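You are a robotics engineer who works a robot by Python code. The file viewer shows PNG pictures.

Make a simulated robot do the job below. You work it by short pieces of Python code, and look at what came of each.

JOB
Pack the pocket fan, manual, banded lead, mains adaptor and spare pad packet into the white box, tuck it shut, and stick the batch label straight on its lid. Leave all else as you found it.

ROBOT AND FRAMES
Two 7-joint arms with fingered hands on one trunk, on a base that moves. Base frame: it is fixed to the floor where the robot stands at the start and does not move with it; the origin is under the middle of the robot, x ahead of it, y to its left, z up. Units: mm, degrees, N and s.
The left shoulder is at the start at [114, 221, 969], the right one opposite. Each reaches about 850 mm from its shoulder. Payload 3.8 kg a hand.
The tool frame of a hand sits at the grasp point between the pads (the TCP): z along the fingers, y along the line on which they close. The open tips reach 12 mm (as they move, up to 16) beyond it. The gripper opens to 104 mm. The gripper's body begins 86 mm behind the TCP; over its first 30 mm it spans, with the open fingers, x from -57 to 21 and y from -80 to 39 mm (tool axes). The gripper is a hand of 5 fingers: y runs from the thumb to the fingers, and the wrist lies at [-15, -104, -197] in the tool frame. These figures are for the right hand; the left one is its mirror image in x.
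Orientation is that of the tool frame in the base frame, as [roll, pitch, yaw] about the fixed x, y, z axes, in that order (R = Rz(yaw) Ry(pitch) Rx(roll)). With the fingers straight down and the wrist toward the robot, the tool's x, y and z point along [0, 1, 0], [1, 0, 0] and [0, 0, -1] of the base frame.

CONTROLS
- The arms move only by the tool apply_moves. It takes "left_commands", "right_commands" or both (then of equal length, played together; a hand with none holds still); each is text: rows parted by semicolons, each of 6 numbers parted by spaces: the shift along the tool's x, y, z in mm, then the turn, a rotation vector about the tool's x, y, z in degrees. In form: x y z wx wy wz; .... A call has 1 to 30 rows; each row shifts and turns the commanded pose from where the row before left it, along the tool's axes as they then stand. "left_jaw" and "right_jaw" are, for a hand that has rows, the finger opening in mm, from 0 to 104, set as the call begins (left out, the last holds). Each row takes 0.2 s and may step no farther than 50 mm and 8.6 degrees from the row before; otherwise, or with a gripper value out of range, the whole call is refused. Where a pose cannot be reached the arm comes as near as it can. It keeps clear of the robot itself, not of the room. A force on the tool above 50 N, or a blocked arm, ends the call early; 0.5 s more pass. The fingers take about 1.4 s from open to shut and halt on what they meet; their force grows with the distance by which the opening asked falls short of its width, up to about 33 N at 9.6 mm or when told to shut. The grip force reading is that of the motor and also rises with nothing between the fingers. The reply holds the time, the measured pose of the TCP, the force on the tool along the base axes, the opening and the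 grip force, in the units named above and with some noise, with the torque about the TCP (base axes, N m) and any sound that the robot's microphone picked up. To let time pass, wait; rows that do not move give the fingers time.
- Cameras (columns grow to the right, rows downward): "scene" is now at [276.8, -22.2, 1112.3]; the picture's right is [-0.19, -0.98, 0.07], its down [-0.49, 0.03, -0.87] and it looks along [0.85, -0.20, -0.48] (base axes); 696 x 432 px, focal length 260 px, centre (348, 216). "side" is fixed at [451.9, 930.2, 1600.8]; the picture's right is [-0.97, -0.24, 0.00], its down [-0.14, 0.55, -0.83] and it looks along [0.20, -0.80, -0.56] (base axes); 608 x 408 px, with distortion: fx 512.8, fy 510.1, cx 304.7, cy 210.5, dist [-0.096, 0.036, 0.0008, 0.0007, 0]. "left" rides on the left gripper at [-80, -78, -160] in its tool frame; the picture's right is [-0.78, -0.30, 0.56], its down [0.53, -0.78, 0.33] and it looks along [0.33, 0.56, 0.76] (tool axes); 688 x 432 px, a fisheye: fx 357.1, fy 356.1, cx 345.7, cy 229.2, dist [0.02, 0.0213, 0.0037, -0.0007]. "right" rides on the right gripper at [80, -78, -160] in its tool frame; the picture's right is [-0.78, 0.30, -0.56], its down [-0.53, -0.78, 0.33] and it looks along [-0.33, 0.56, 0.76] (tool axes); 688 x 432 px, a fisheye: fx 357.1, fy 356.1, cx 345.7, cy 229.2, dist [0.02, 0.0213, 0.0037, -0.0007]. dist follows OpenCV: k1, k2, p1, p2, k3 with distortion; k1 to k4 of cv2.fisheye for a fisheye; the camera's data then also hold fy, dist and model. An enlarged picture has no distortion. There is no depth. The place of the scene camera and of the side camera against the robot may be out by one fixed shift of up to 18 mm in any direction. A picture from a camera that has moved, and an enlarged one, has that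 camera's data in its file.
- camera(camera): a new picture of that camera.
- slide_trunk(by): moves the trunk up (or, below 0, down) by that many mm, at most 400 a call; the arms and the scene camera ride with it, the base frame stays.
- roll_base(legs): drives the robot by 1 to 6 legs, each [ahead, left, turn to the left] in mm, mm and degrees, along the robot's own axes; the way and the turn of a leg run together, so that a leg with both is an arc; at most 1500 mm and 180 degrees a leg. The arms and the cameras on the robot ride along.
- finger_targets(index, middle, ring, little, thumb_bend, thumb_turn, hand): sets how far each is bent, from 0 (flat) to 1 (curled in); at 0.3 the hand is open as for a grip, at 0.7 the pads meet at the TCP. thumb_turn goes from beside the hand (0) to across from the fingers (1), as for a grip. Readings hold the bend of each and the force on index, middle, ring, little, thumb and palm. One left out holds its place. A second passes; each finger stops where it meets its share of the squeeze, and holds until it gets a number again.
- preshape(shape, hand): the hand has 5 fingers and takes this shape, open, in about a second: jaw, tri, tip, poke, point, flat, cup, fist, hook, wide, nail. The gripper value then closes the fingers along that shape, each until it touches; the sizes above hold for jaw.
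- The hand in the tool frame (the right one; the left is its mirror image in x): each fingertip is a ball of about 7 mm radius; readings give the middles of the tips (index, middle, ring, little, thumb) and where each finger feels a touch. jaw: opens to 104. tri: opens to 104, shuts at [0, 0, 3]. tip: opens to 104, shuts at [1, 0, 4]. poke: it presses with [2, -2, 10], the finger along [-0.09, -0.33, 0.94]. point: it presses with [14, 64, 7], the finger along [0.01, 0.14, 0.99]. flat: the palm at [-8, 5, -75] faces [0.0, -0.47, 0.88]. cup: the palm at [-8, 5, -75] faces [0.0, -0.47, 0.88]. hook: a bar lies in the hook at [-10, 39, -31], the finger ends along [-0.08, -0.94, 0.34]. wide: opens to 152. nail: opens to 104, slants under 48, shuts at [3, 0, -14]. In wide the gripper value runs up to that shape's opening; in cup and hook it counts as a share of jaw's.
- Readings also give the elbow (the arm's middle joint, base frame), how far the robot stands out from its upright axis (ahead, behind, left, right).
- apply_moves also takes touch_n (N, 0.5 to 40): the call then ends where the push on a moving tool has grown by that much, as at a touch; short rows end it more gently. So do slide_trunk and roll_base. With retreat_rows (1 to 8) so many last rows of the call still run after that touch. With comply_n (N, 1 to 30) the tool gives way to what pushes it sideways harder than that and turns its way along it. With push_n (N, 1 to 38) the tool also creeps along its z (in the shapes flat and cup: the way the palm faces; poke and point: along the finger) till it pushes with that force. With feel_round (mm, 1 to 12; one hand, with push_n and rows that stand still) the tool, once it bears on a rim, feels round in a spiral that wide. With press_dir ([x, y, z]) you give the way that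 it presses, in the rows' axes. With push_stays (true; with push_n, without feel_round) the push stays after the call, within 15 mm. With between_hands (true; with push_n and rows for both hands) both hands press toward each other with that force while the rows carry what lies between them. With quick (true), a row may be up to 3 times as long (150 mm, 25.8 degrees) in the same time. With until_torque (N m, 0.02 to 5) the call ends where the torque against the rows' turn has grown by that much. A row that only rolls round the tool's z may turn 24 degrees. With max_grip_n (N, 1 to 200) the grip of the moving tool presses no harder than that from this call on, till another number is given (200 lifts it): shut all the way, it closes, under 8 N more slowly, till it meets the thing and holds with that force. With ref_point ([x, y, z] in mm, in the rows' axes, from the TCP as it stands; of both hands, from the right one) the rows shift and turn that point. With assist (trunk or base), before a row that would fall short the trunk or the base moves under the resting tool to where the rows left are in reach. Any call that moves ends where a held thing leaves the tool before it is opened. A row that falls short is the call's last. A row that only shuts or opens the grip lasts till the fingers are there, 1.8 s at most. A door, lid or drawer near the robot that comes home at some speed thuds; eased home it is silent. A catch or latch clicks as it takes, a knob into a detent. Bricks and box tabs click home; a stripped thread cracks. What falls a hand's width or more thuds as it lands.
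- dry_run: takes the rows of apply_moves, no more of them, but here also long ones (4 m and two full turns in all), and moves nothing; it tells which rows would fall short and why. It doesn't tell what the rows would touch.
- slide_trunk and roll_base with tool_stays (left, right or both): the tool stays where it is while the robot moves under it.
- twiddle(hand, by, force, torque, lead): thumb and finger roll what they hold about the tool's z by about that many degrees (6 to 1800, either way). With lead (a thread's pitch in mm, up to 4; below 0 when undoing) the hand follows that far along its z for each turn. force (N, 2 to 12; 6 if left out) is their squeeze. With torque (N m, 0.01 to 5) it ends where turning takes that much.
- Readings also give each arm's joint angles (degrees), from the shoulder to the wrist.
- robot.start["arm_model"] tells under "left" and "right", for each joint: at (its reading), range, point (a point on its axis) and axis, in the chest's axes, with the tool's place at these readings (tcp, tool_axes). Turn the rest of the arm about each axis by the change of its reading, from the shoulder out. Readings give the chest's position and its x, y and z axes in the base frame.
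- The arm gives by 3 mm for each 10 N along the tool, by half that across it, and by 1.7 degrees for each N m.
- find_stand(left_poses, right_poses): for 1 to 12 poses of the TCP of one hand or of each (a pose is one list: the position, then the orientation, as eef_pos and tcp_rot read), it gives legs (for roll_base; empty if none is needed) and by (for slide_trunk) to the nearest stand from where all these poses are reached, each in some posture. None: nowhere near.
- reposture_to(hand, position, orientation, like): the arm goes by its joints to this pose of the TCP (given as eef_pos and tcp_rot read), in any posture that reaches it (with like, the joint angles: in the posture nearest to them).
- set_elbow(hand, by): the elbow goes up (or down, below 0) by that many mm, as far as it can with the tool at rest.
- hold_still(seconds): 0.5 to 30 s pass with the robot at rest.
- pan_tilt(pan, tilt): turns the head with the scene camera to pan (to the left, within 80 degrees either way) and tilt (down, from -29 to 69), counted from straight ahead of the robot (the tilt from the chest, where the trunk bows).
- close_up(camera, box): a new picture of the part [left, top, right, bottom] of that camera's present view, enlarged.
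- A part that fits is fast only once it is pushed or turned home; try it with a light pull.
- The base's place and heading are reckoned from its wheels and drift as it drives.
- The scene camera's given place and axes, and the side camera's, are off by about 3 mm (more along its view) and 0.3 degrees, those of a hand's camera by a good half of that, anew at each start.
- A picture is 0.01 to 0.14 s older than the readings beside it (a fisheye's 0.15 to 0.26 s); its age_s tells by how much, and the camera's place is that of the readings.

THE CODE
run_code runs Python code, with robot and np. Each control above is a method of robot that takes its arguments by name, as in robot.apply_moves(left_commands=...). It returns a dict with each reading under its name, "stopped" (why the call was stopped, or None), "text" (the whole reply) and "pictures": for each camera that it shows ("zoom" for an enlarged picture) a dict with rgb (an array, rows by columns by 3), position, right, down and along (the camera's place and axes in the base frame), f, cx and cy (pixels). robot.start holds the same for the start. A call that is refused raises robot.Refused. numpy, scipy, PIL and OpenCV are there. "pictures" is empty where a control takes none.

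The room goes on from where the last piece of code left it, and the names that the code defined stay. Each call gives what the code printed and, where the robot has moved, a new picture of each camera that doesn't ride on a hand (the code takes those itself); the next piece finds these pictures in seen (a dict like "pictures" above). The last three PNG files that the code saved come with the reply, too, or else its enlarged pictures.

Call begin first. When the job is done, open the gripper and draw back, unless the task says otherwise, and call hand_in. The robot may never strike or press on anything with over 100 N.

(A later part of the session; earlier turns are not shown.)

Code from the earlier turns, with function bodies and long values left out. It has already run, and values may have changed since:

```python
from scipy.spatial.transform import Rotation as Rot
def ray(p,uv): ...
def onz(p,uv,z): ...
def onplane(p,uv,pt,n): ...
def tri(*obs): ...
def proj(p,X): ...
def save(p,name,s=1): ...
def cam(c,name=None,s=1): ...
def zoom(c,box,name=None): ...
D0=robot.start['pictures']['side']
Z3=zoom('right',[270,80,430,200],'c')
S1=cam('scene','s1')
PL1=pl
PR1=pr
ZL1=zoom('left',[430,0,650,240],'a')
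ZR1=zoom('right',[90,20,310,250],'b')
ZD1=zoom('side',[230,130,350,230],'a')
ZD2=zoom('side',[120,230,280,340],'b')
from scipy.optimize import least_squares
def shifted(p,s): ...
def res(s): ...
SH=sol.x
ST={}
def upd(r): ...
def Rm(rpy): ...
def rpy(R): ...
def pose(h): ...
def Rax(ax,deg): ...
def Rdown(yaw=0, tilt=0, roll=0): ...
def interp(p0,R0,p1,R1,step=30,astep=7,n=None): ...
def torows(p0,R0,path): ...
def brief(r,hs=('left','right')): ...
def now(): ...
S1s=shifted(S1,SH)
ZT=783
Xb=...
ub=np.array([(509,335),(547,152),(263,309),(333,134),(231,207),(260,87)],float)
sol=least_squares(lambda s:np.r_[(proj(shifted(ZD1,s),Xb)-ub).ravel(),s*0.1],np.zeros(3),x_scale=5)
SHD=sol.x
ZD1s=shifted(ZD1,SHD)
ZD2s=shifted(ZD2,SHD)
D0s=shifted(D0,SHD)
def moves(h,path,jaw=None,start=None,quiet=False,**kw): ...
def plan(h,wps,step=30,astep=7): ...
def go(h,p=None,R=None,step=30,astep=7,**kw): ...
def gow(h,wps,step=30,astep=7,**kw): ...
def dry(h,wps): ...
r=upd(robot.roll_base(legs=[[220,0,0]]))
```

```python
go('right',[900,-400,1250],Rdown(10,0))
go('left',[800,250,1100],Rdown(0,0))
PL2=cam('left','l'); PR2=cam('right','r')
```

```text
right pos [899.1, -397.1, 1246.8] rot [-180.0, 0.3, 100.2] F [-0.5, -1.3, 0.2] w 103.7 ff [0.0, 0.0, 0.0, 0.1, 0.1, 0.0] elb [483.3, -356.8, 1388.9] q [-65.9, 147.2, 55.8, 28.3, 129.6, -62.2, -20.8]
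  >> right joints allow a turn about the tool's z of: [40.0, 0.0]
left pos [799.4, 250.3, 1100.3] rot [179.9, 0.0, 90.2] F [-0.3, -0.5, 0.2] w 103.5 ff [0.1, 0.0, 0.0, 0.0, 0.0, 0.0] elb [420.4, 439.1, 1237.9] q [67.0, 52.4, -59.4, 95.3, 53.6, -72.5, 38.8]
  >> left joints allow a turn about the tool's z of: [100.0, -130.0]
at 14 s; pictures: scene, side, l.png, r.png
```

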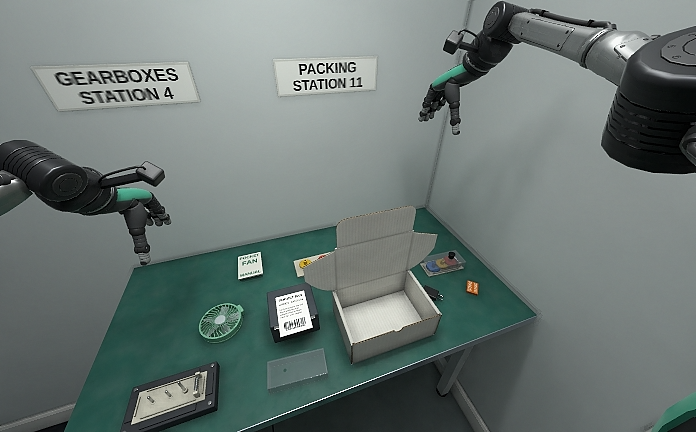

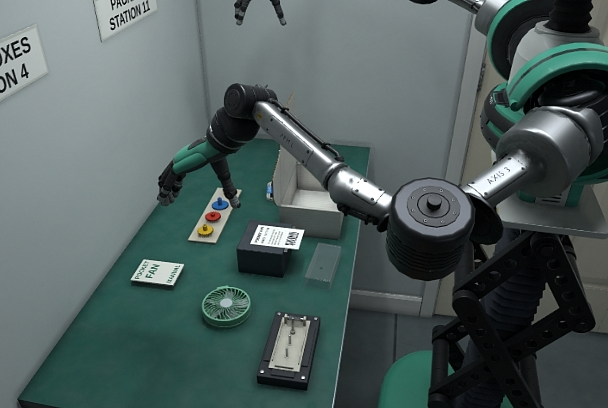

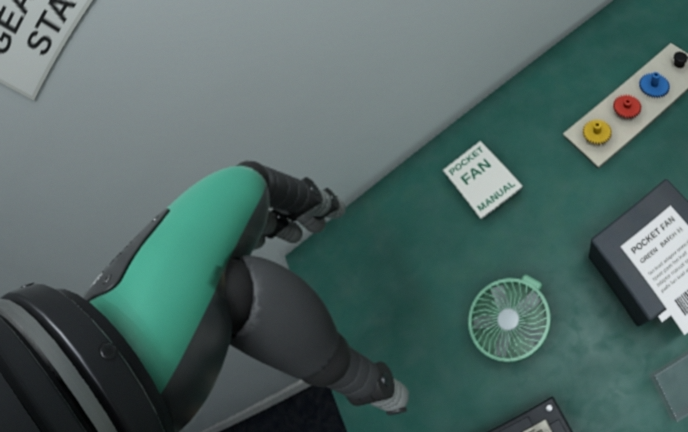

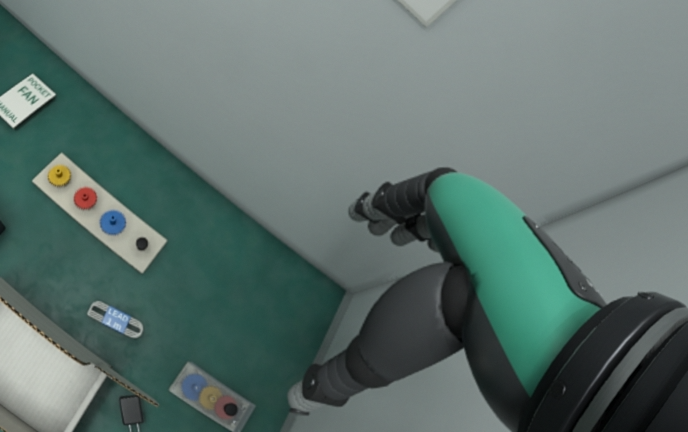

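```python
ZR2=zoom('right',[60,280,190,410],'a')
ZL2=zoom('left',[450,260,570,380],'b')
ZL3=zoom('left',[430,125,540,235],'c')
```

```text
at 14 s; pictures: a.png, b.png, c.png
```

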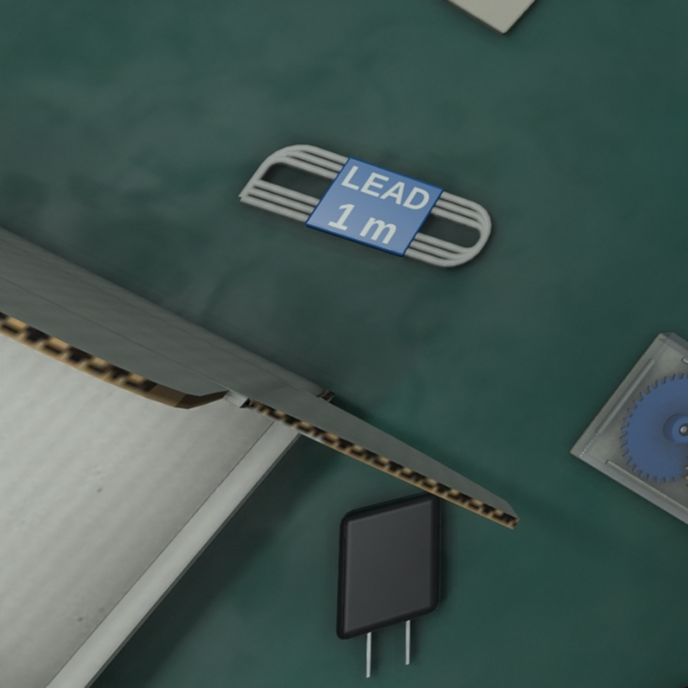

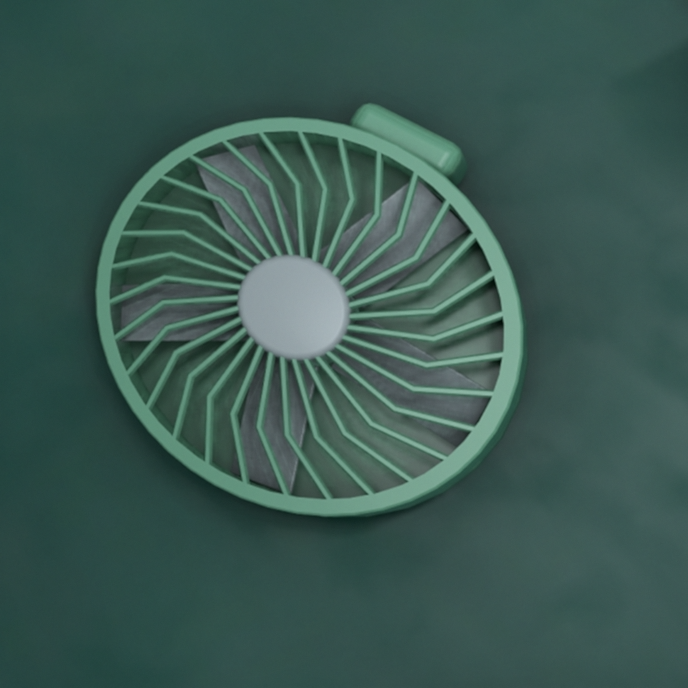

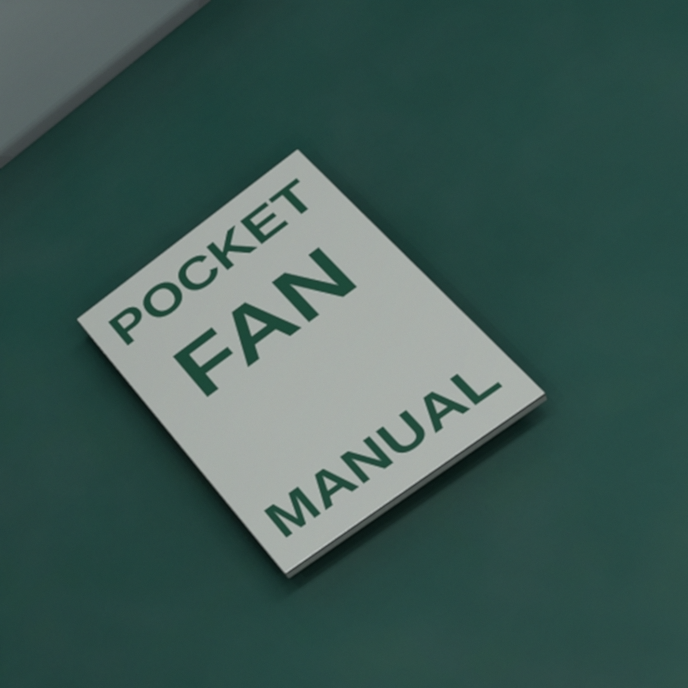

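```python
for a,b,c in [((99,109),(238,60),(297,150)),((251,126),(168,110),(546,395)),((209,205),(72,46),(286,573))]:
    print('man',tri((ZD2s,a),(ZR1,b),(ZL3,c)))
print('man',tri((ZD2s,(50,185)),(ZL3,(77,319))))
print([onz(ZL3,uv,798.5) for uv in [(297,150),(546,395),(286,573),(77,319)]])
print('fan hub',tri((ZD2s,(403,268)),(ZL2,(293,306))))
def fitcircle(P):
    P=np.array(P); A=np.c_[2*P[:,:2],np.ones(len(P))]; s=np.linalg.lstsq(A,(P[:,:2]**2).sum(1),rcond=None)[0]
    return s[:2],np.sqrt(s[2]+s[0]**2+s[1]**2)
for z in (808,812,816):
    print(z,fitcircle([onz(ZL2,uv,z) for uv in [(97,285),(280,118),(523,340),(335,516),(150,168),(450,180),(160,445),(470,462)]]),
      fitcircle([onz(ZD2s,uv,z) for uv in [(315,278),(412,209),(493,262),(395,336),(345,228),(470,222),(335,318),(465,310)]]))
print('nub',onz(ZL2,(410,130),808))
print('lead',[onz(ZR2,uv,797) for uv in [(240,197),(492,228),(350,157),(443,188),(405,255),(306,224)]])
print('adap',[onz(ZR2,uv,803) for uv in [(342,515),(437,493),(436,607),(338,637),(368,675),(408,663)]])
print('adap',tri((ZR2,(388,562)),(ZL1,(452,381)),(ZR1,(547,590)),(Z3,(218,338))))
ZS2=shifted(zoom('scene',[225,235,285,295],'a'),SH)
ZD3=shifted(zoom('side',[125,250,195,300],'b'),SHD)
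ZS3=shifted(zoom('scene',[190,290,255,350],'c'),SH)
```

```text
man (array([1052.62,  108.45,  798.31]), [1.3, 1.2, 1.9])
man (array([948.19, 100.18, 798.98]), [0.8, 1.3, 1.8])
man (array([942.44, 174.4 , 798.36]), [0.9, 1.4, 1.4])
man (array([1043.87,  184.48,  801.9 ]), [0.2, 0.2])
[array([1052.32,  110.4 ,  798.5 ]), array([947.49, 101.75, 798.5 ]), array([942.07, 175.82, 798.5 ]), array([1046.48,  184.6 ,  798.5 ])]
fan hub (array([798.9 , 209.  , 811.86]), [0.4, 0.4])
808 (array([798.78, 209.29]), np.float64(51.89456614634657)) (array([800.31, 206.02]), np.float64(51.971282925410655))
812 (array([798.1 , 208.94]), np.float64(51.43653820153719)) (array([798.49, 209.75]), np.float64(51.70363056526995))
816 (array([797.41, 208.6 ]), np.float64(50.97851025673251)) (array([796.68, 213.49]), np.float64(51.43597820512866))
nub [826.46 159.52 808.  ]
lead [array([ 826.11, -243.11,  797.  ]), array([ 867.5 , -325.54,  797.  ]), array([ 859.4 , -260.88,  797.  ]), array([ 869.54, -297.85,  797.  ]), array([ 840.86, -306.63,  797.  ]), array([ 830.73, -268.86,  797.  ])]
adap [array([ 757.78, -360.05,  803.  ]), array([ 778.63, -383.16,  803.  ]), array([ 748.31, -412.26,  803.  ]), array([ 726.8 , -389.66,  803.  ]), array([ 721.65, -407.94,  803.  ]), array([ 730.08, -417.33,  803.  ])]
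adap (array([ 750.36, -386.88,  792.53]), [1.3, 3.0, 1.4, 0.7])
at 14 s; pictures: a.png, b.png, c.png
```

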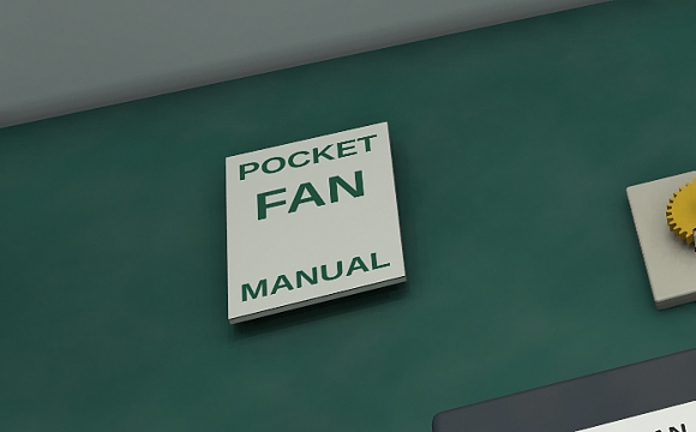

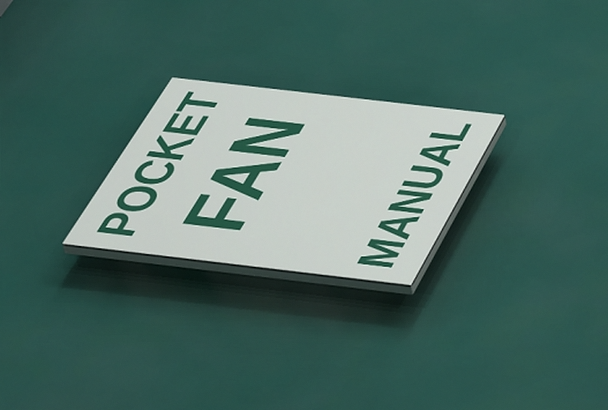

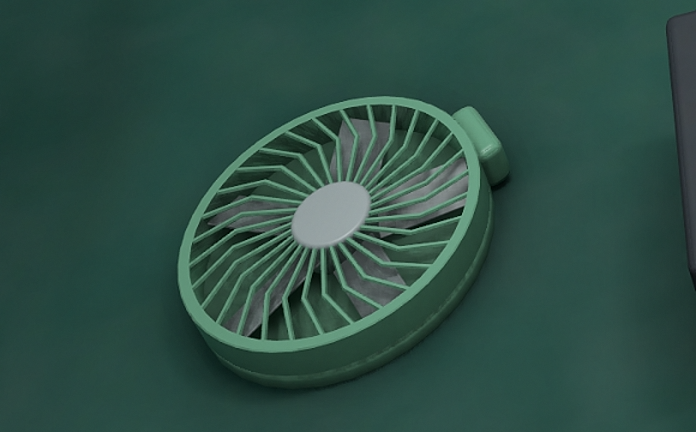

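```python
AM=robot.start['arm_model']
def chest():
    return np.array(ST['chest position'],float),np.array(ST['chest axes'],float).T
def fk(h,q,ch=None):
    m=AM[h]; R=np.eye(3); t=np.zeros(3); P=[]
    for i in range(7):
        p=np.array(m['point'][i]); P.append(R@p+t)
        Ri=Rax(m['axis'][i],q[i]-m['at'][i]); t=R@(p-Ri@p)+t; R=R@Ri
    c,C=ch if ch is not None else chest()
    return C@(R@np.array(m['tcp'])+t)+c, C@R@np.array(m['tool_axes']).T, np.array([C@p+c for p in P])
for h in('left','right'):
    p,R,P=fk(h,ST[h+'_joint angles']); print(p,ST[h+'_eef_pos'],rpy(R),P[3],ST[h+'_elbow'],P[5])
def ik(h,p,R,q0,ch=None,w=0.02,elb=None):
    rg=np.array(AM[h]['range']); q0=np.clip(np.array(q0,float),rg[:,0]+3.1,rg[:,1]-3.1)
    def f(q):
        a,B,P=fk(h,q,ch)
        U,_,Vt=np.linalg.svd(B); B=U@Vt
        return np.r_[a-p,3*np.degrees(Rot.from_matrix(R.T@B).as_rotvec()),w*(q-q0)]
    s=least_squares(f,q0,bounds=(rg[:,0]+3,rg[:,1]-3))
    return s.x,np.linalg.norm(s.fun[:6]),fk(h,s.x,ch)[2]
q,e,P=ik('right',np.array([620,-330,1200.]),Rdown(20,0),[67,52,-59,95,54,-72,39]); print(q,e,P[3],P[5])
go('right',[700,-380,1280],Rdown(10,0))
```

```text
[ 799.17  251.81 1100.51] [799.4, 250.3, 1100.3] [179.89  -0.01  90.36] [ 420.53  438.46 1236.03] [420.4, 439.1, 1237.9] [ 694.26  266.09 1297.58]
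[ 898.66 -397.75 1246.79] [899.4, -397.4, 1246.5] [179.82   0.25 100.02] [ 481.37 -358.95 1385.63] [482.7, -357.9, 1384.6] [ 797.68 -430.05 1443.81]
[ 75.2   96.05 -57.69 124.    94.31 -66.22  10.52] 0.017113757448456706 [ 236.04 -513.37 1319.92] [ 527.04 -379.87 1397.3 ]
right pos [701.6, -383.7, 1284.1] rot [-179.9, -0.1, 100.1] F [-0.4, 1.3, 0.8] w 103.7 ff [0.1, 0.1, 0.1, 0.1, 0.0, 0.1] elb [298.9, -495.9, 1379.8] q [-26.6, 104.9, 48.0, 98.2, 100.1, -70.4, 10.5]
  >> right joints allow a turn about the tool's z of: [130.0, -100.0]
at 17 s; pictures: scene, side
```

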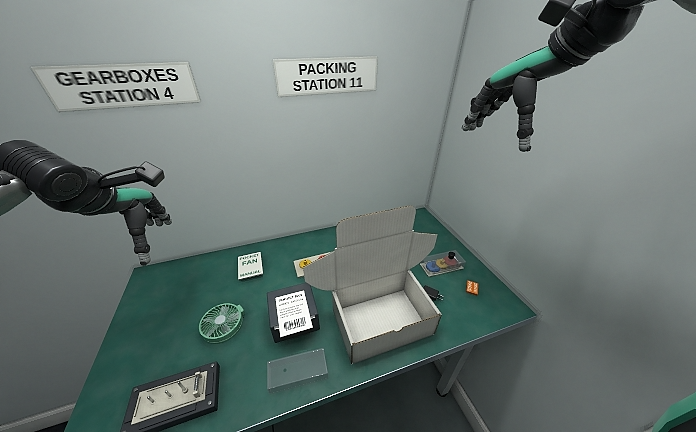

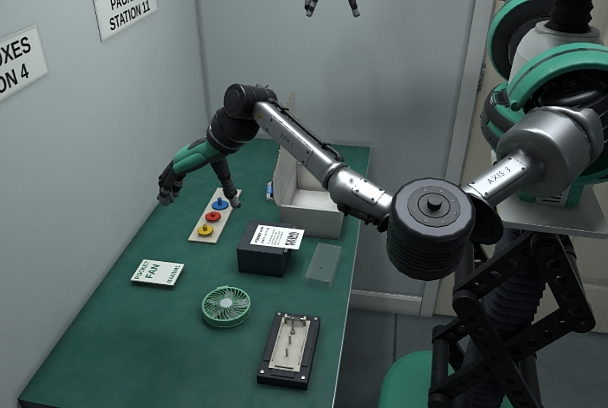

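```python
r=upd(robot.reposture_to(hand='right',position=[640,-380,1270],orientation=list(rpy(Rdown(15,0))),like=[67,60,-55,110,60,-72,39])); brief(r,'right')
go('left',[800,250,1180],Rdown(-30,0))
r=upd(robot.slide_trunk(by=-150)); brief(r); print(r['chest position'],r['chest axes'],r['stands out'])
r=upd(robot.preshape(shape='wide',hand='left')); print(r['left_fingertips'],r['left_gripper_width'],r['left_bend'])
```

```text
right pos [640.9, -380.2, 1270.6] rot [-179.8, 0.0, 104.8] F [-0.1, 0.2, -0.3] w 103.7 ff [0.1, 0.0, 0.0, 0.0, 0.1, 0.0] elb [268.9, -509.5, 1315.6] q [43.0, 89.2, -13.0, 110.9, 94.9, -80.7, 8.3]
left pos [799.3, 249.3, 1181.3] rot [-180.0, -0.5, 60.3] F [0.2, -0.8, -0.3] w 103.5 ff [0.0, 0.0, 0.1, 0.0, 0.0, 0.0] elb [433.0, 435.9, 1262.1] q [74.5, 51.3, -54.0, 86.1, 77.5, -74.7, -0.9]
  >> left joints allow a turn about the tool's z of: [70.0, -150.0]
left pos [799.5, 247.9, 1032.3] rot [179.8, -0.2, 60.1] F [-0.1, 0.3, -0.6] w 103.5 ff [0.0, 0.0, 0.0, 0.0, 0.0, 0.1] elb [455.6, 425.6, 1057.4] q [66.1, 47.7, -31.1, 95.4, 68.2, -86.5, -0.3]
right pos [640.0, -380.5, 1121.8] rot [-179.9, 0.0, 104.8] F [-0.2, -0.6, -0.3] w 103.7 ff [0.0, 0.1, 0.0, 0.0, 0.1, 0.1] elb [246.3, -503.9, 1211.4] q [54.9, 105.3, -22.3, 116.2, 107.6, -70.8, 6.1]
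[231.0, -0.4, 1151.5] [[0.9899, 0.0042, -0.1419], [-0.0042, 1.0, 0.0], [0.1419, 0.0006, 0.9899]] [660.0, 356.0, 505.0, 576.0]
[[-5.4, 81.5, -13.1], [10.6, 80.8, -10.3], [28.1, 80.5, -15.2], [44.5, 73.8, -33.4], [0.6, -82.9, -14.6]] 148.6 [0.15, 0.18, 0.15, 0.05, 0.0, 1.0]
at 25 s; pictures: scene, side
```

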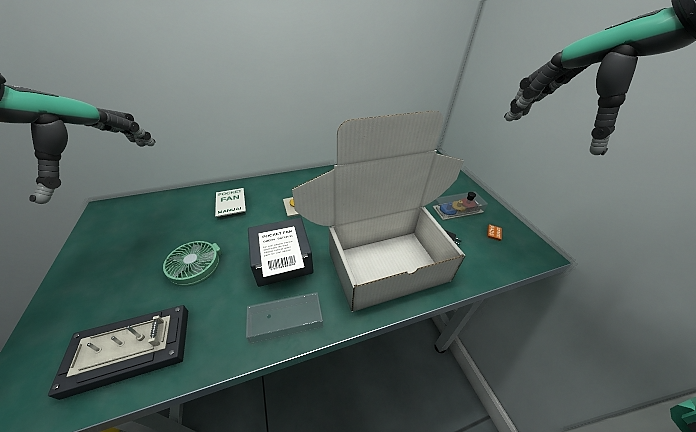

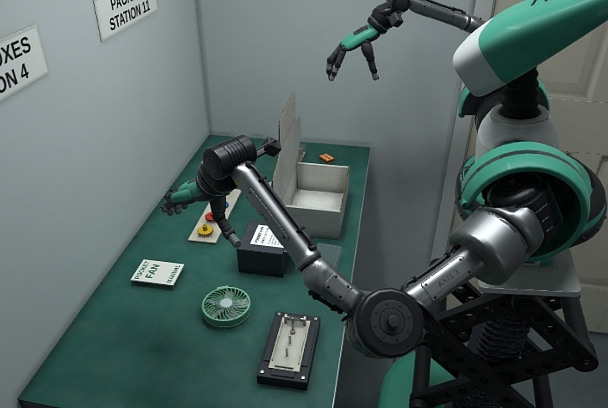

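```python
def scene(name=None,s=1):
    p=shifted(cam('scene'),SH)
    if name: save(p,name,s)
    return p
S2=scene()
print(onz(S2,(186,307),ZT+25),onz(S2,(71,331),ZT+25),onz(S2,(190,258),812))
def jaw(h,w,n=1,**kw):
    r=upd(robot.apply_moves(**{h+'_commands':';'.join(['0 0 0 0 0 0']*n),h+'_jaw':w},**kw)); return r
for w in (100,112,126):
    r=jaw('left',w,3); print(w,r['left_gripper_width'],r['left_fingertips'])
def tips(h):
    p,R=pose(h); return np.array(ST[h+'_fingertips'])@R.T+p
def fine(h,p,R,n=2,tol=0.8,**kw):
    # closed-loop: shift the commanded pose by the measured error
    for i in range(n):
        p0,R0=pose(h)
        if np.linalg.norm(p0-p)<tol and np.degrees(Rot.from_matrix(R0.T@R).magnitude())<0.5: break
        r=go(h,p,R,quiet=True,**kw)
    print(h,'at',ST[h+'_eef_pos'],ST[h+'_tcp_rot'],'F',ST[h+'_contact_force'])
FAN=np.array([798.3,209.3,797])
Rg=Rdown(-15,0)
pg=FAN-Rg[:,0]*3
go('left',pg+[0,0,90],Rg); fine('left',pg+[0,0,90],Rg)
PL=cam('left','l')
print(proj(PL,[798.3,209.3,812]))
```

```text
[682.73 195.71 808.  ] [680.57 372.88 808.  ] [797.73 205.99 812.  ]
100 96.2 [[-6.1, 56.9, 2.5], [10.8, 56.9, 4.0], [26.9, 56.5, -0.8], [43.0, 54.5, -18.1], [0.0, -58.3, 2.1]]
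112 109.0 [[-6.4, 58.0, 3.0], [10.5, 62.7, 2.0], [28.0, 63.4, -1.9], [43.7, 60.8, -21.2], [0.4, -63.2, -0.4]]
126 126.4 [[-5.7, 69.6, -3.5], [11.0, 70.0, -3.2], [28.2, 71.1, -5.8], [42.9, 66.9, -27.2], [0.0, -70.7, -5.0]]
left pos [796.9, 207.8, 887.3] rot [-179.7, 0.3, 75.1] F [0.4, -0.4, -0.2] w 126.4 ff [0.1, 0.0, 0.1, 0.1, 0.1, 0.0] elb [430.7, 421.0, 998.4] q [49.8, 45.6, -37.8, 102.6, 47.3, -73.6, 21.8]
  >> left joints allow a turn about the tool's z of: [120.0, -170.0]
left at [798.9, 206.7, 887.7] [179.6, 0.2, 75.0] F [-0.1, 0.1, 0.5]
[[406.32 315.05]]
at 33 s; pictures: scene, side, l.png
```

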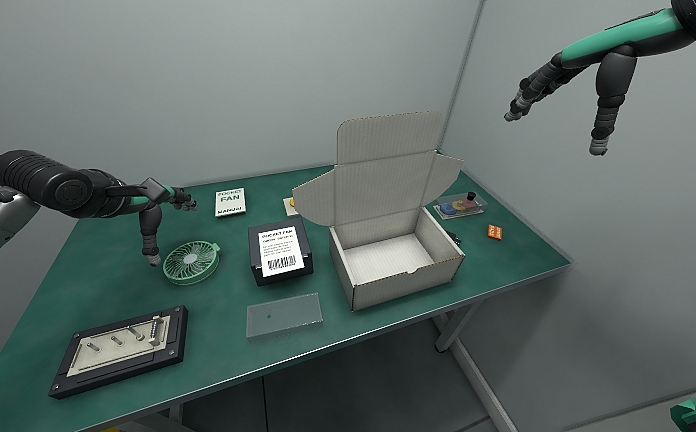

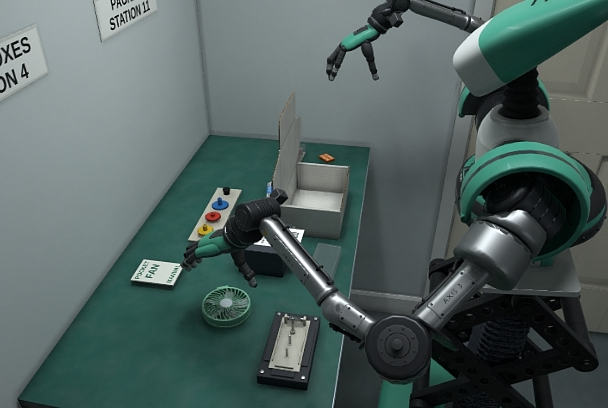

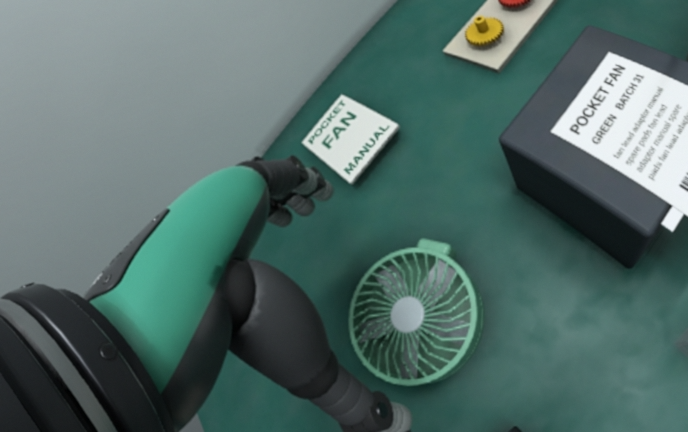

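```python
go('left',pg+[0,0,30],Rg,step=20)
go('left',pg+[0,0,1],Rg,step=8,touch_n=5)
PL=cam('left','l0')
r=jaw('left',80,6,max_grip_n=15); brief(r,'left'); print(r['left_fingertips'],r['left_finger_force'])
PL=cam('left','l')
```

```text
left pos [796.3, 205.1, 825.8] rot [-179.7, 0.2, 74.9] F [0.4, 0.4, -0.6] w 126.4 ff [0.0, 0.0, 0.0, 0.0, 0.0, 0.1] elb [420.4, 412.9, 981.2] q [44.3, 44.4, -39.7, 99.2, 43.1, -65.9, 21.3]
  >> left joints allow a turn about the tool's z of: [110.0, -90.0]
left pos [796.6, 206.6, 797.0] rot [-179.8, 0.2, 74.9] F [0.4, 0.3, 0.3] w 126.4 ff [0.1, 0.0, 0.0, 0.0, 0.1, 0.0] elb [414.3, 408.2, 970.8] q [42.2, 43.6, -40.6, 96.8, 41.4, -62.3, 20.8]
  >> left joints allow a turn about the tool's z of: [110.0, -100.0]
left pos [795.5, 207.0, 800.1] rot [-179.9, -0.2, 75.0] F [-1.7, -0.5, 3.3] w 103.2 ff [11.3, 3.8, 0.8, 0.0, 15.9, 0.0] elb [413.7, 410.1, 972.8] q [42.3, 43.7, -40.6, 97.3, 40.9, -62.6, 21.0]
  >> left joints allow a turn about the tool's z of: [110.0, -100.0]
[[-5.4, 59.9, 2.6], [11.5, 57.1, 3.3], [28.3, 53.2, 1.1], [42.3, 50.9, -16.0], [0.3, -58.5, 2.0]] 15.0
at 38 s; pictures: scene, side, l0.png, l.png
```

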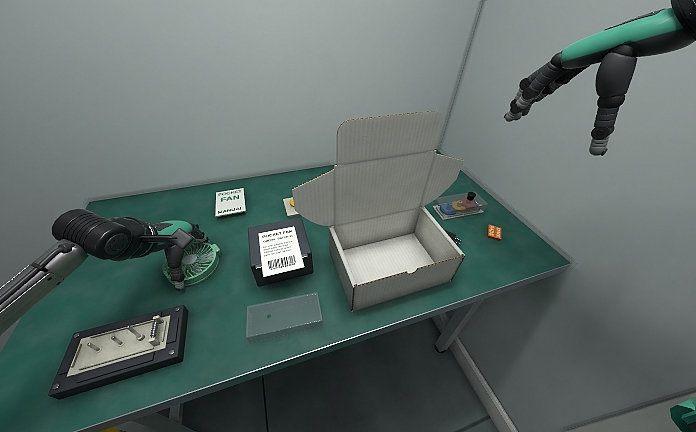

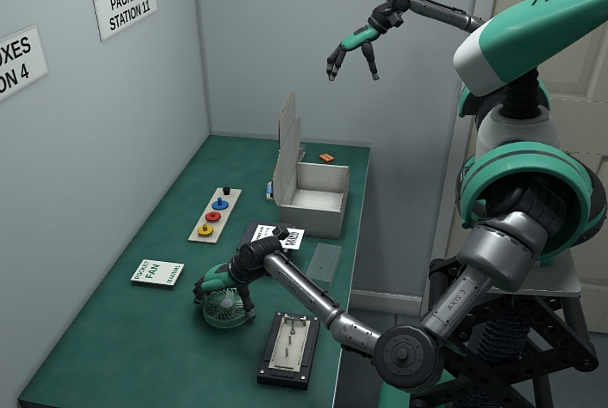

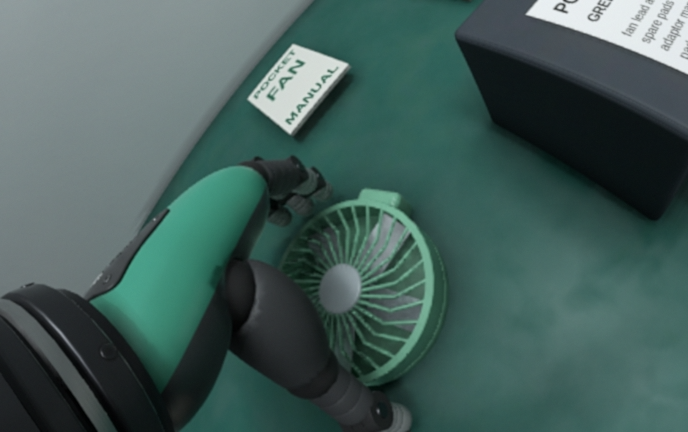

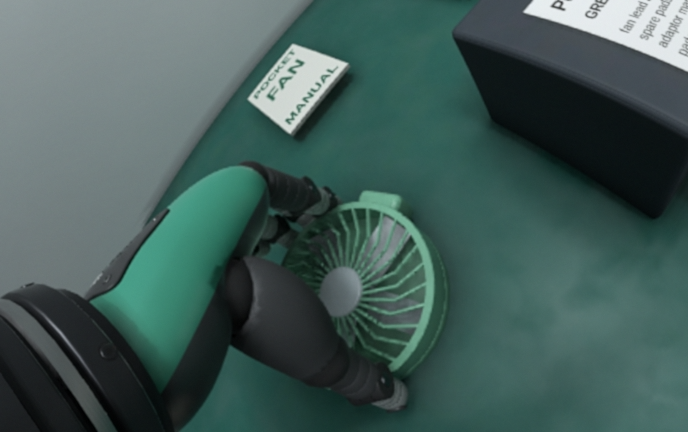

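```python
BY=4.4; BC=np.array([697.6,-213.9,0]); RB=Rax('z',BY)
def B(u,v,z): return BC+RB@np.array([u,v,z])
def toB(X): return (np.array(X)-BC)@RB
go('left',pg+[0,0,40],Rg,step=10)
r=now(); print(r['left_mean force'],r['left_finger forces'])
Rp=Rdown(BY-80,0)
dry('left',[(pg+[0,0,150],Rg),([690,100,950],Rdown(-45,0)),(B(-30,20,950),Rp),(B(0,20,930),Rp),(B(0,20,805),Rp)])
go('left',pg+[0,0,150],Rg)
PL=cam('left','l')
```

```text
left pos [799.9, 207.1, 835.7] rot [-179.9, 0.1, 75.0] F [0.5, 0.9, -2.1] w 103.2 ff [10.7, 3.8, 1.0, 0.1, 15.2, 0.0] elb [420.8, 413.2, 981.9] q [45.0, 44.3, -39.0, 99.2, 43.7, -67.0, 20.8]
  >> left joints allow a turn about the tool's z of: [110.0, -90.0]
[-0.01, -0.23, -1.68] [10.8, 3.7, 1.0, 0.0, 15.2, 0.0]
every row is in reach
left fingertips at the last pose, as now bent (base frame): [[706.0, -254.0, 803.0], [722.0, -247.0, 801.0], [737.0, -238.0, 804.0], [751.0, -234.0, 821.0], [682.0, -138.0, 803.0]]
left pos [794.7, 205.8, 946.1] rot [-179.9, 0.1, 75.0] F [-0.1, 0.4, -0.7] w 103.3 ff [10.3, 4.0, 1.2, 0.1, 15.2, 0.0] elb [446.5, 416.9, 1015.0] q [55.6, 45.3, -35.7, 104.1, 50.8, -80.8, 21.9]
  >> left joints allow a turn about the tool's z of: [120.0, -170.0]
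at 41 s; pictures: scene, side, l.png
```

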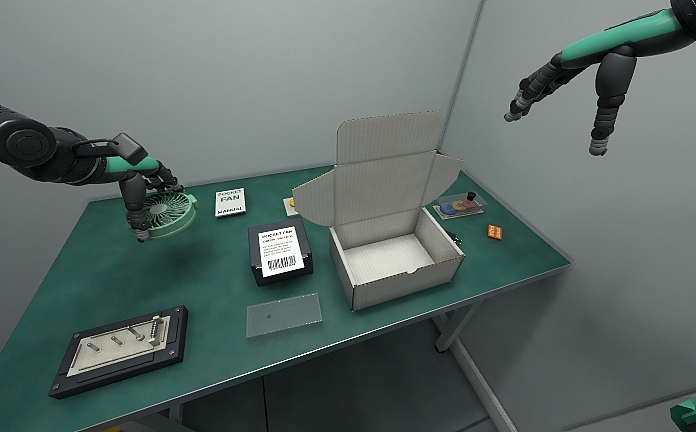

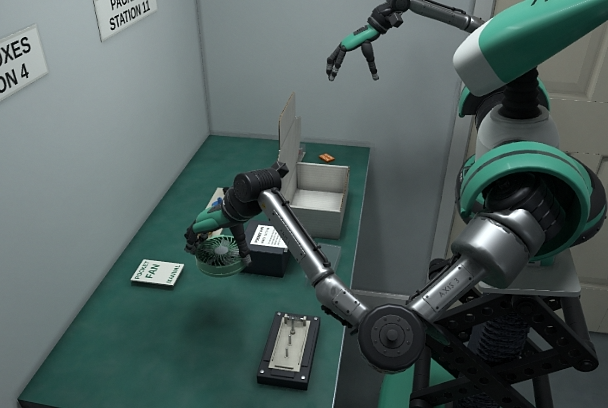

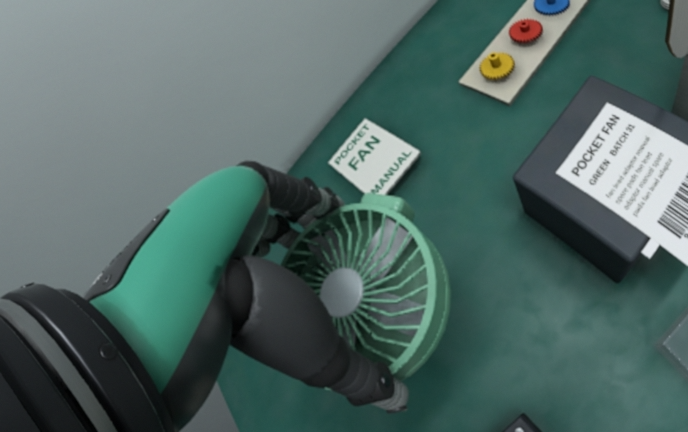

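```python
gow('left',[([680,100,950],Rdown(-45,0)),(B(-30,20,950),Rp)],step=30,astep=6)
go('left',B(-2,18,925),Rp,step=15); now(); fine('left',B(-2,18,925),Rp)
PL=cam('left','l'); PR=cam('right','r')
ZS=shifted(zoom('scene',[300,130,480,320],'c'),SH)
BOXT=np.array([[612.5,-103.7,872.5],[630.5,-334.6,872],[782,-322.8,872],[765.5,-92.3,872.3]])
print(proj(PL,BOXT),proj(PR,BOXT))
```

```text
left pos [667.8, -199.0, 949.9] rot [-179.7, -0.3, 14.7] F [-0.7, -1.2, -1.8] w 97.2 ff [8.8, 4.4, 1.4, 0.0, 14.4, 0.0] elb [538.1, 188.9, 1028.4] q [71.6, -1.7, -60.5, 84.7, 59.6, -77.5, -3.2]
  >> left joints allow a turn about the tool's z of: [60.0, -110.0]
left pos [694.1, -194.4, 924.5] rot [179.8, 0.2, 14.6] F [0.6, 0.7, -0.7] w 104.3 ff [8.3, 4.1, 2.0, 0.0, 14.1, 0.0] elb [534.3, 189.7, 1024.4] q [70.4, -1.8, -60.3, 78.8, 60.3, -73.8, -8.9]
  >> left joints allow a turn about the tool's z of: [50.0, -100.0]
left at [694.2, -196.0, 925.5] [179.7, 0.0, 14.2] F [-0.7, 0.2, -1.3]
[[553.3  433.62]
 [440.74 118.64]
 [293.58 199.97]
 [326.76 468.7 ]] [[ 44.36 172.71]
 [186.7  309.84]
 [260.58 220.13]
 [138.48 103.79]]
at 48 s; pictures: scene, side, l.png, r.png, c.png
```

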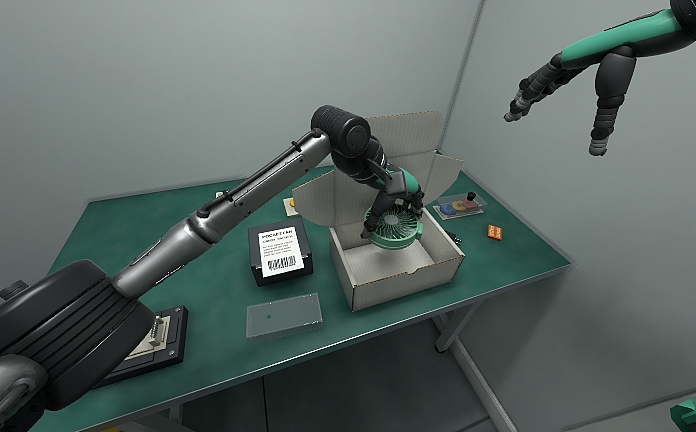

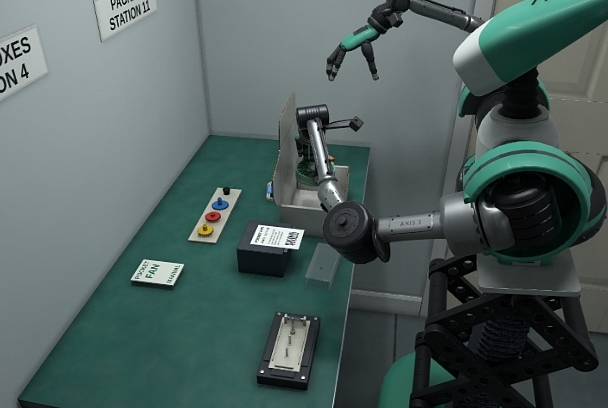

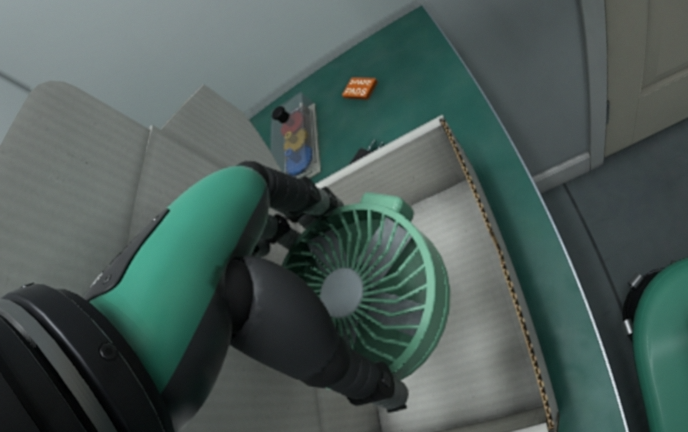

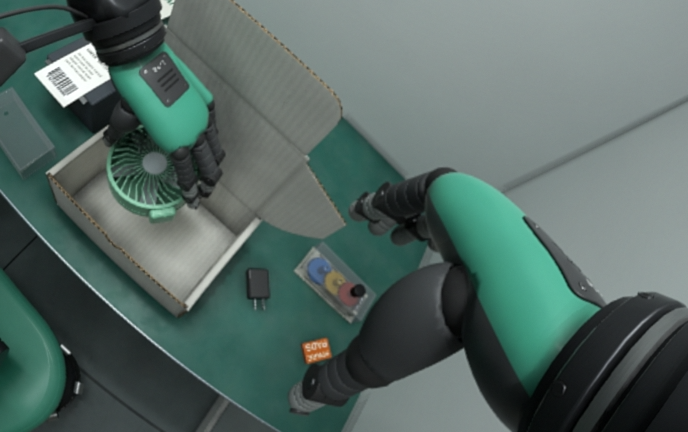

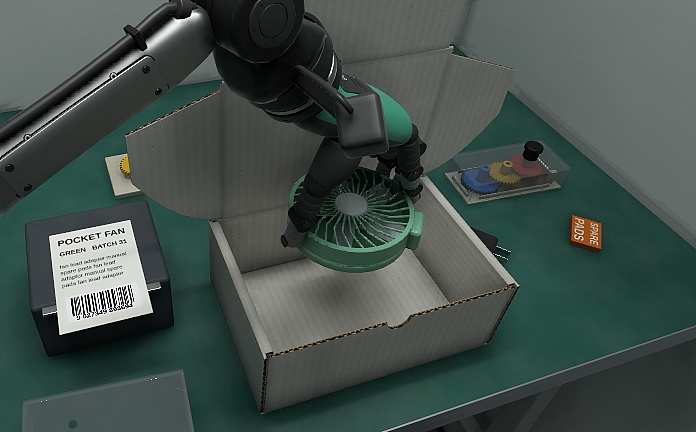

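```python
r=go('left',B(0,18,830),Rp,step=10,touch_n=4)
if not r['stopped']:
    r=go('left',B(0,18,798),Rp,step=3,touch_n=3)
r=now(); print(r['left_mean force'],r['left_eef_pos'])
PL=cam('left','l'); PR=cam('right','r')
```

```text
left pos [699.5, -193.4, 828.9] rot [-179.7, 0.0, 14.1] F [0.8, -1.2, -1.5] w 98.0 ff [8.5, 4.1, 1.4, 0.1, 13.7, 0.1] elb [516.1, 190.5, 995.2] q [64.4, -0.7, -66.9, 73.1, 58.9, -63.2, -14.0]
  >> left joints allow a turn about the tool's z of: [50.0, -90.0]
left pos [694.6, -197.8, 803.5] rot [-179.8, 0.0, 14.6] F [0.5, -0.6, -0.5] w 98.1 ff [9.0, 4.1, 1.4, 0.0, 13.8, 0.0] elb [513.3, 188.7, 985.4] q [62.2, -1.2, -68.0, 71.3, 57.4, -60.5, -14.5]
STOPPED: stopped in row 11 (left hand): the force on the tool changed by as much as was asked; the commanded pose now lies on the row's line, as far along as the tool got
  >> left joints allow a turn about the tool's z of: [50.0, -90.0]
  >> stopped in row 11 (left hand): the force on the tool changed by as much as was asked; the commanded pose now lies on the row's line, as far along as the tool got
[0.27, 0.04, -0.32] [694.6, -197.7, 803.2]
at 55 s; pictures: scene, side, l.png, r.png
```

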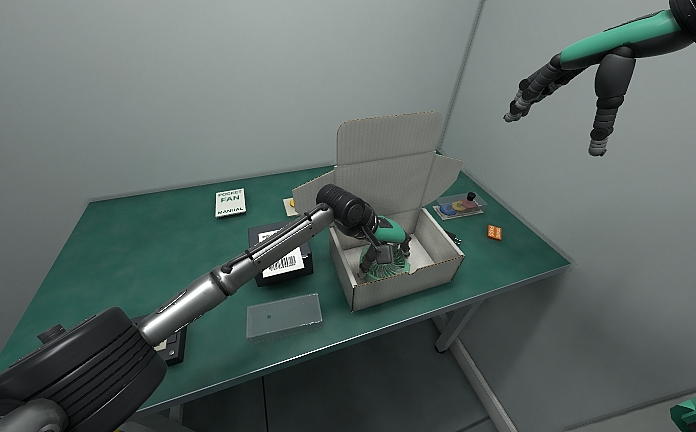

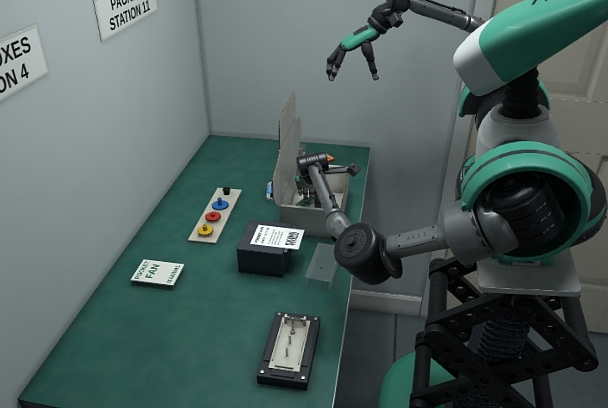

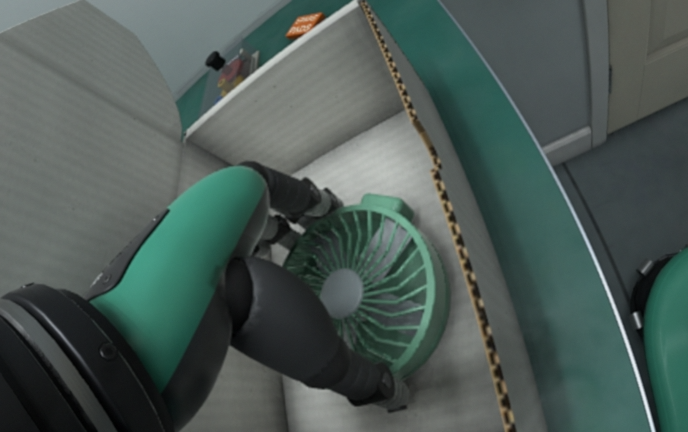

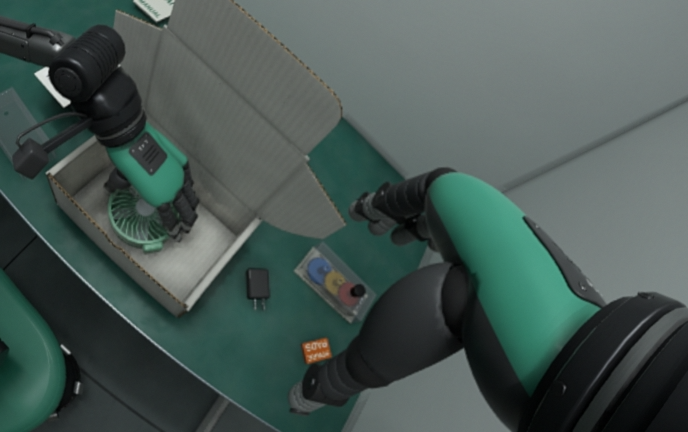

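```python
r=jaw('left',118,4); brief(r,'left'); print(r['left_fingertips'])
r=go('left',B(-2,18,850),Rp,step=10,touch_n=5)
r=gow('left',[(B(-4,18,920),Rp),(B(-30,30,960),Rp)],step=20)
PL=cam('left','l'); PR=cam('right','r')
```

```text
left pos [694.8, -196.4, 803.2] rot [-179.7, -0.1, 14.6] F [-0.6, -0.2, 0.3] w 117.1 ff [0.0, 0.0, 0.0, 0.0, 0.0, 0.0] elb [511.4, 189.2, 985.3] q [62.2, -1.1, -68.0, 71.5, 57.2, -60.5, -14.5]
  >> left joints allow a turn about the tool's z of: [50.0, -90.0]
[[-6.7, 65.2, -1.2], [10.7, 65.9, 0.2], [28.5, 67.0, -3.7], [43.0, 63.7, -24.2], [-2.1, -67.5, -0.9]]
left pos [695.0, -196.5, 850.4] rot [179.7, 0.2, 14.6] F [0.1, 0.1, 0.1] w 117.1 ff [0.0, 0.1, 0.0, 0.1, 0.1, 0.1] elb [520.3, 191.8, 998.1] q [65.1, -0.6, -65.5, 75.5, 58.5, -65.3, -11.9]
  >> left joints allow a turn about the tool's z of: [50.0, -90.0]
left pos [665.7, -187.0, 961.3] rot [-180.0, -0.2, 14.2] F [-1.1, -0.3, 1.1] w 117.1 ff [0.0, 0.0, 0.1, 0.0, 0.0, 0.0] elb [534.3, 200.2, 1032.5] q [72.2, 0.6, -60.1, 87.6, 61.4, -78.3, -2.9]
  >> left joints allow a turn about the tool's z of: [70.0, -110.0]
at 62 s; pictures: scene, side, l.png, r.png
```

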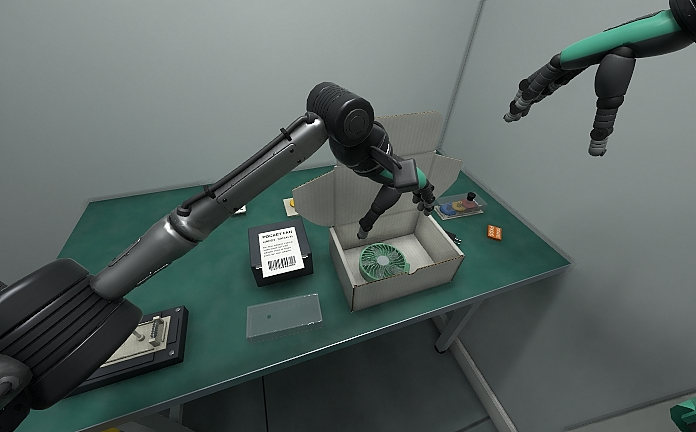

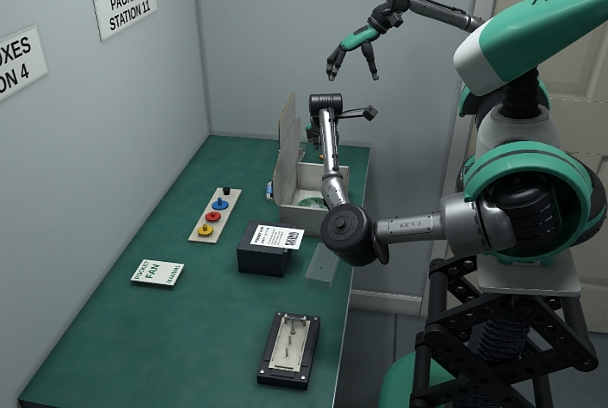

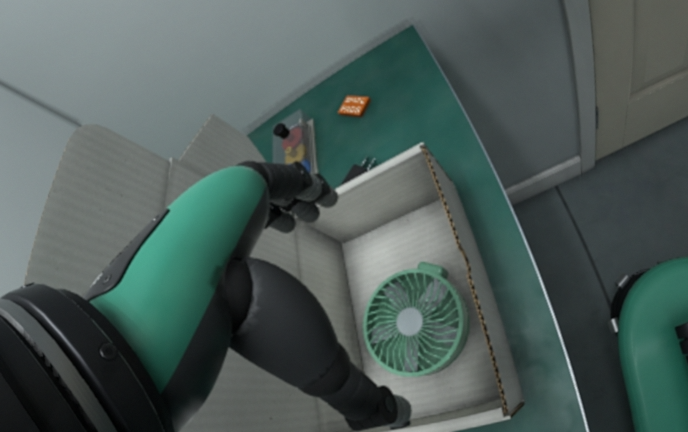

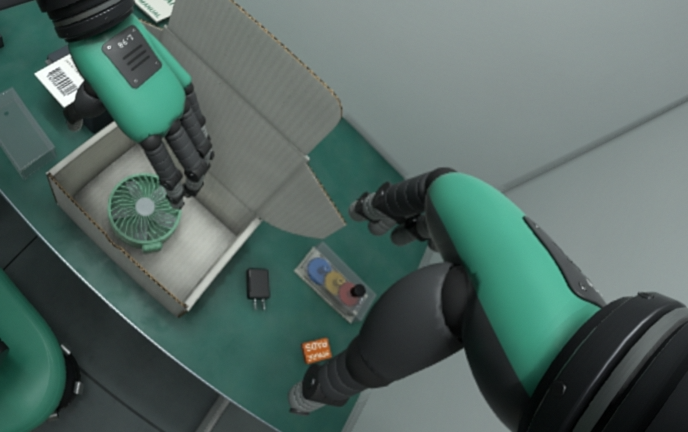

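```python
print('fan in box',*tri((PL,(410,321)),(PR,(145,206))), toB(tri((PL,(410,321)),(PR,(145,206)))[0]))
gow('left',[([670,100,980],Rdown(-45,0)),([800,200,1020],Rdown(0,0))])
r=upd(robot.slide_trunk(by=-100)); brief(r); print(r['chest position'],r['chest axes'],r['stands out'])
MAN=np.array([997.2,142.8,798.5]); Rg=Rdown(4.6,0)
dry('left',[(MAN+[0,0,80],Rg),(MAN,Rg)])
go('left',[880,200,860],Rg)
PLa=cam('left','l')
```

```text
fan in box [ 700.23 -196.63  806.47] [1.6, 1.6] [  3.95  17.02 806.47]
left pos [799.3, 200.0, 1016.4] rot [180.0, -0.1, 89.9] F [0.4, -0.3, -0.6] w 117.1 ff [0.0, 0.0, 0.1, 0.0, 0.0, 0.0] elb [477.2, 403.2, 1054.7] q [68.7, 42.5, -41.1, 103.9, 47.1, -93.3, 39.0]
  >> left joints allow a turn about the tool's z of: [120.0, -130.0]
left pos [799.8, 200.4, 920.1] rot [180.0, 0.0, 90.0] F [0.1, -0.3, 0.7] w 117.1 ff [0.1, 0.0, 0.0, 0.0, 0.0, 0.0] elb [516.4, 386.1, 901.6] q [67.7, 36.5, -26.3, 112.6, 40.6, -105.3, 35.2]
right pos [640.5, -379.0, 1022.4] rot [-179.9, 0.0, 104.6] F [0.2, 0.7, 0.7] w 103.7 ff [0.0, 0.0, 0.0, 0.0, 0.0, 0.0] elb [240.9, -492.3, 1109.0] q [73.0, 113.4, -29.6, 120.8, 114.4, -70.4, 3.9]
[272.6, 0.2, 1042.8] [[0.9591, 0.0041, -0.283], [-0.0043, 1.0, 0.0], [0.283, 0.0012, 0.9591]] [660.0, 356.0, 462.0, 567.0]
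every row is in reach
left fingertips at the last pose, as now bent (base frame): [[1063.0, 143.0, 797.0], [1061.0, 160.0, 796.0], [1061.0, 177.0, 800.0], [1057.0, 191.0, 820.0], [930.0, 137.0, 798.0]]
left pos [879.9, 202.0, 857.2] rot [-179.9, -0.3, 94.5] F [0.3, 0.6, -0.2] w 117.1 ff [0.0, 0.1, 0.0, 0.1, 0.0, 0.0] elb [527.9, 358.9, 892.9] q [68.9, 30.6, -32.7, 94.4, 31.6, -92.8, 33.3]
  >> left joints allow a turn about the tool's z of: [110.0, -50.0]
at 70 s; pictures: scene, side, l.png
```

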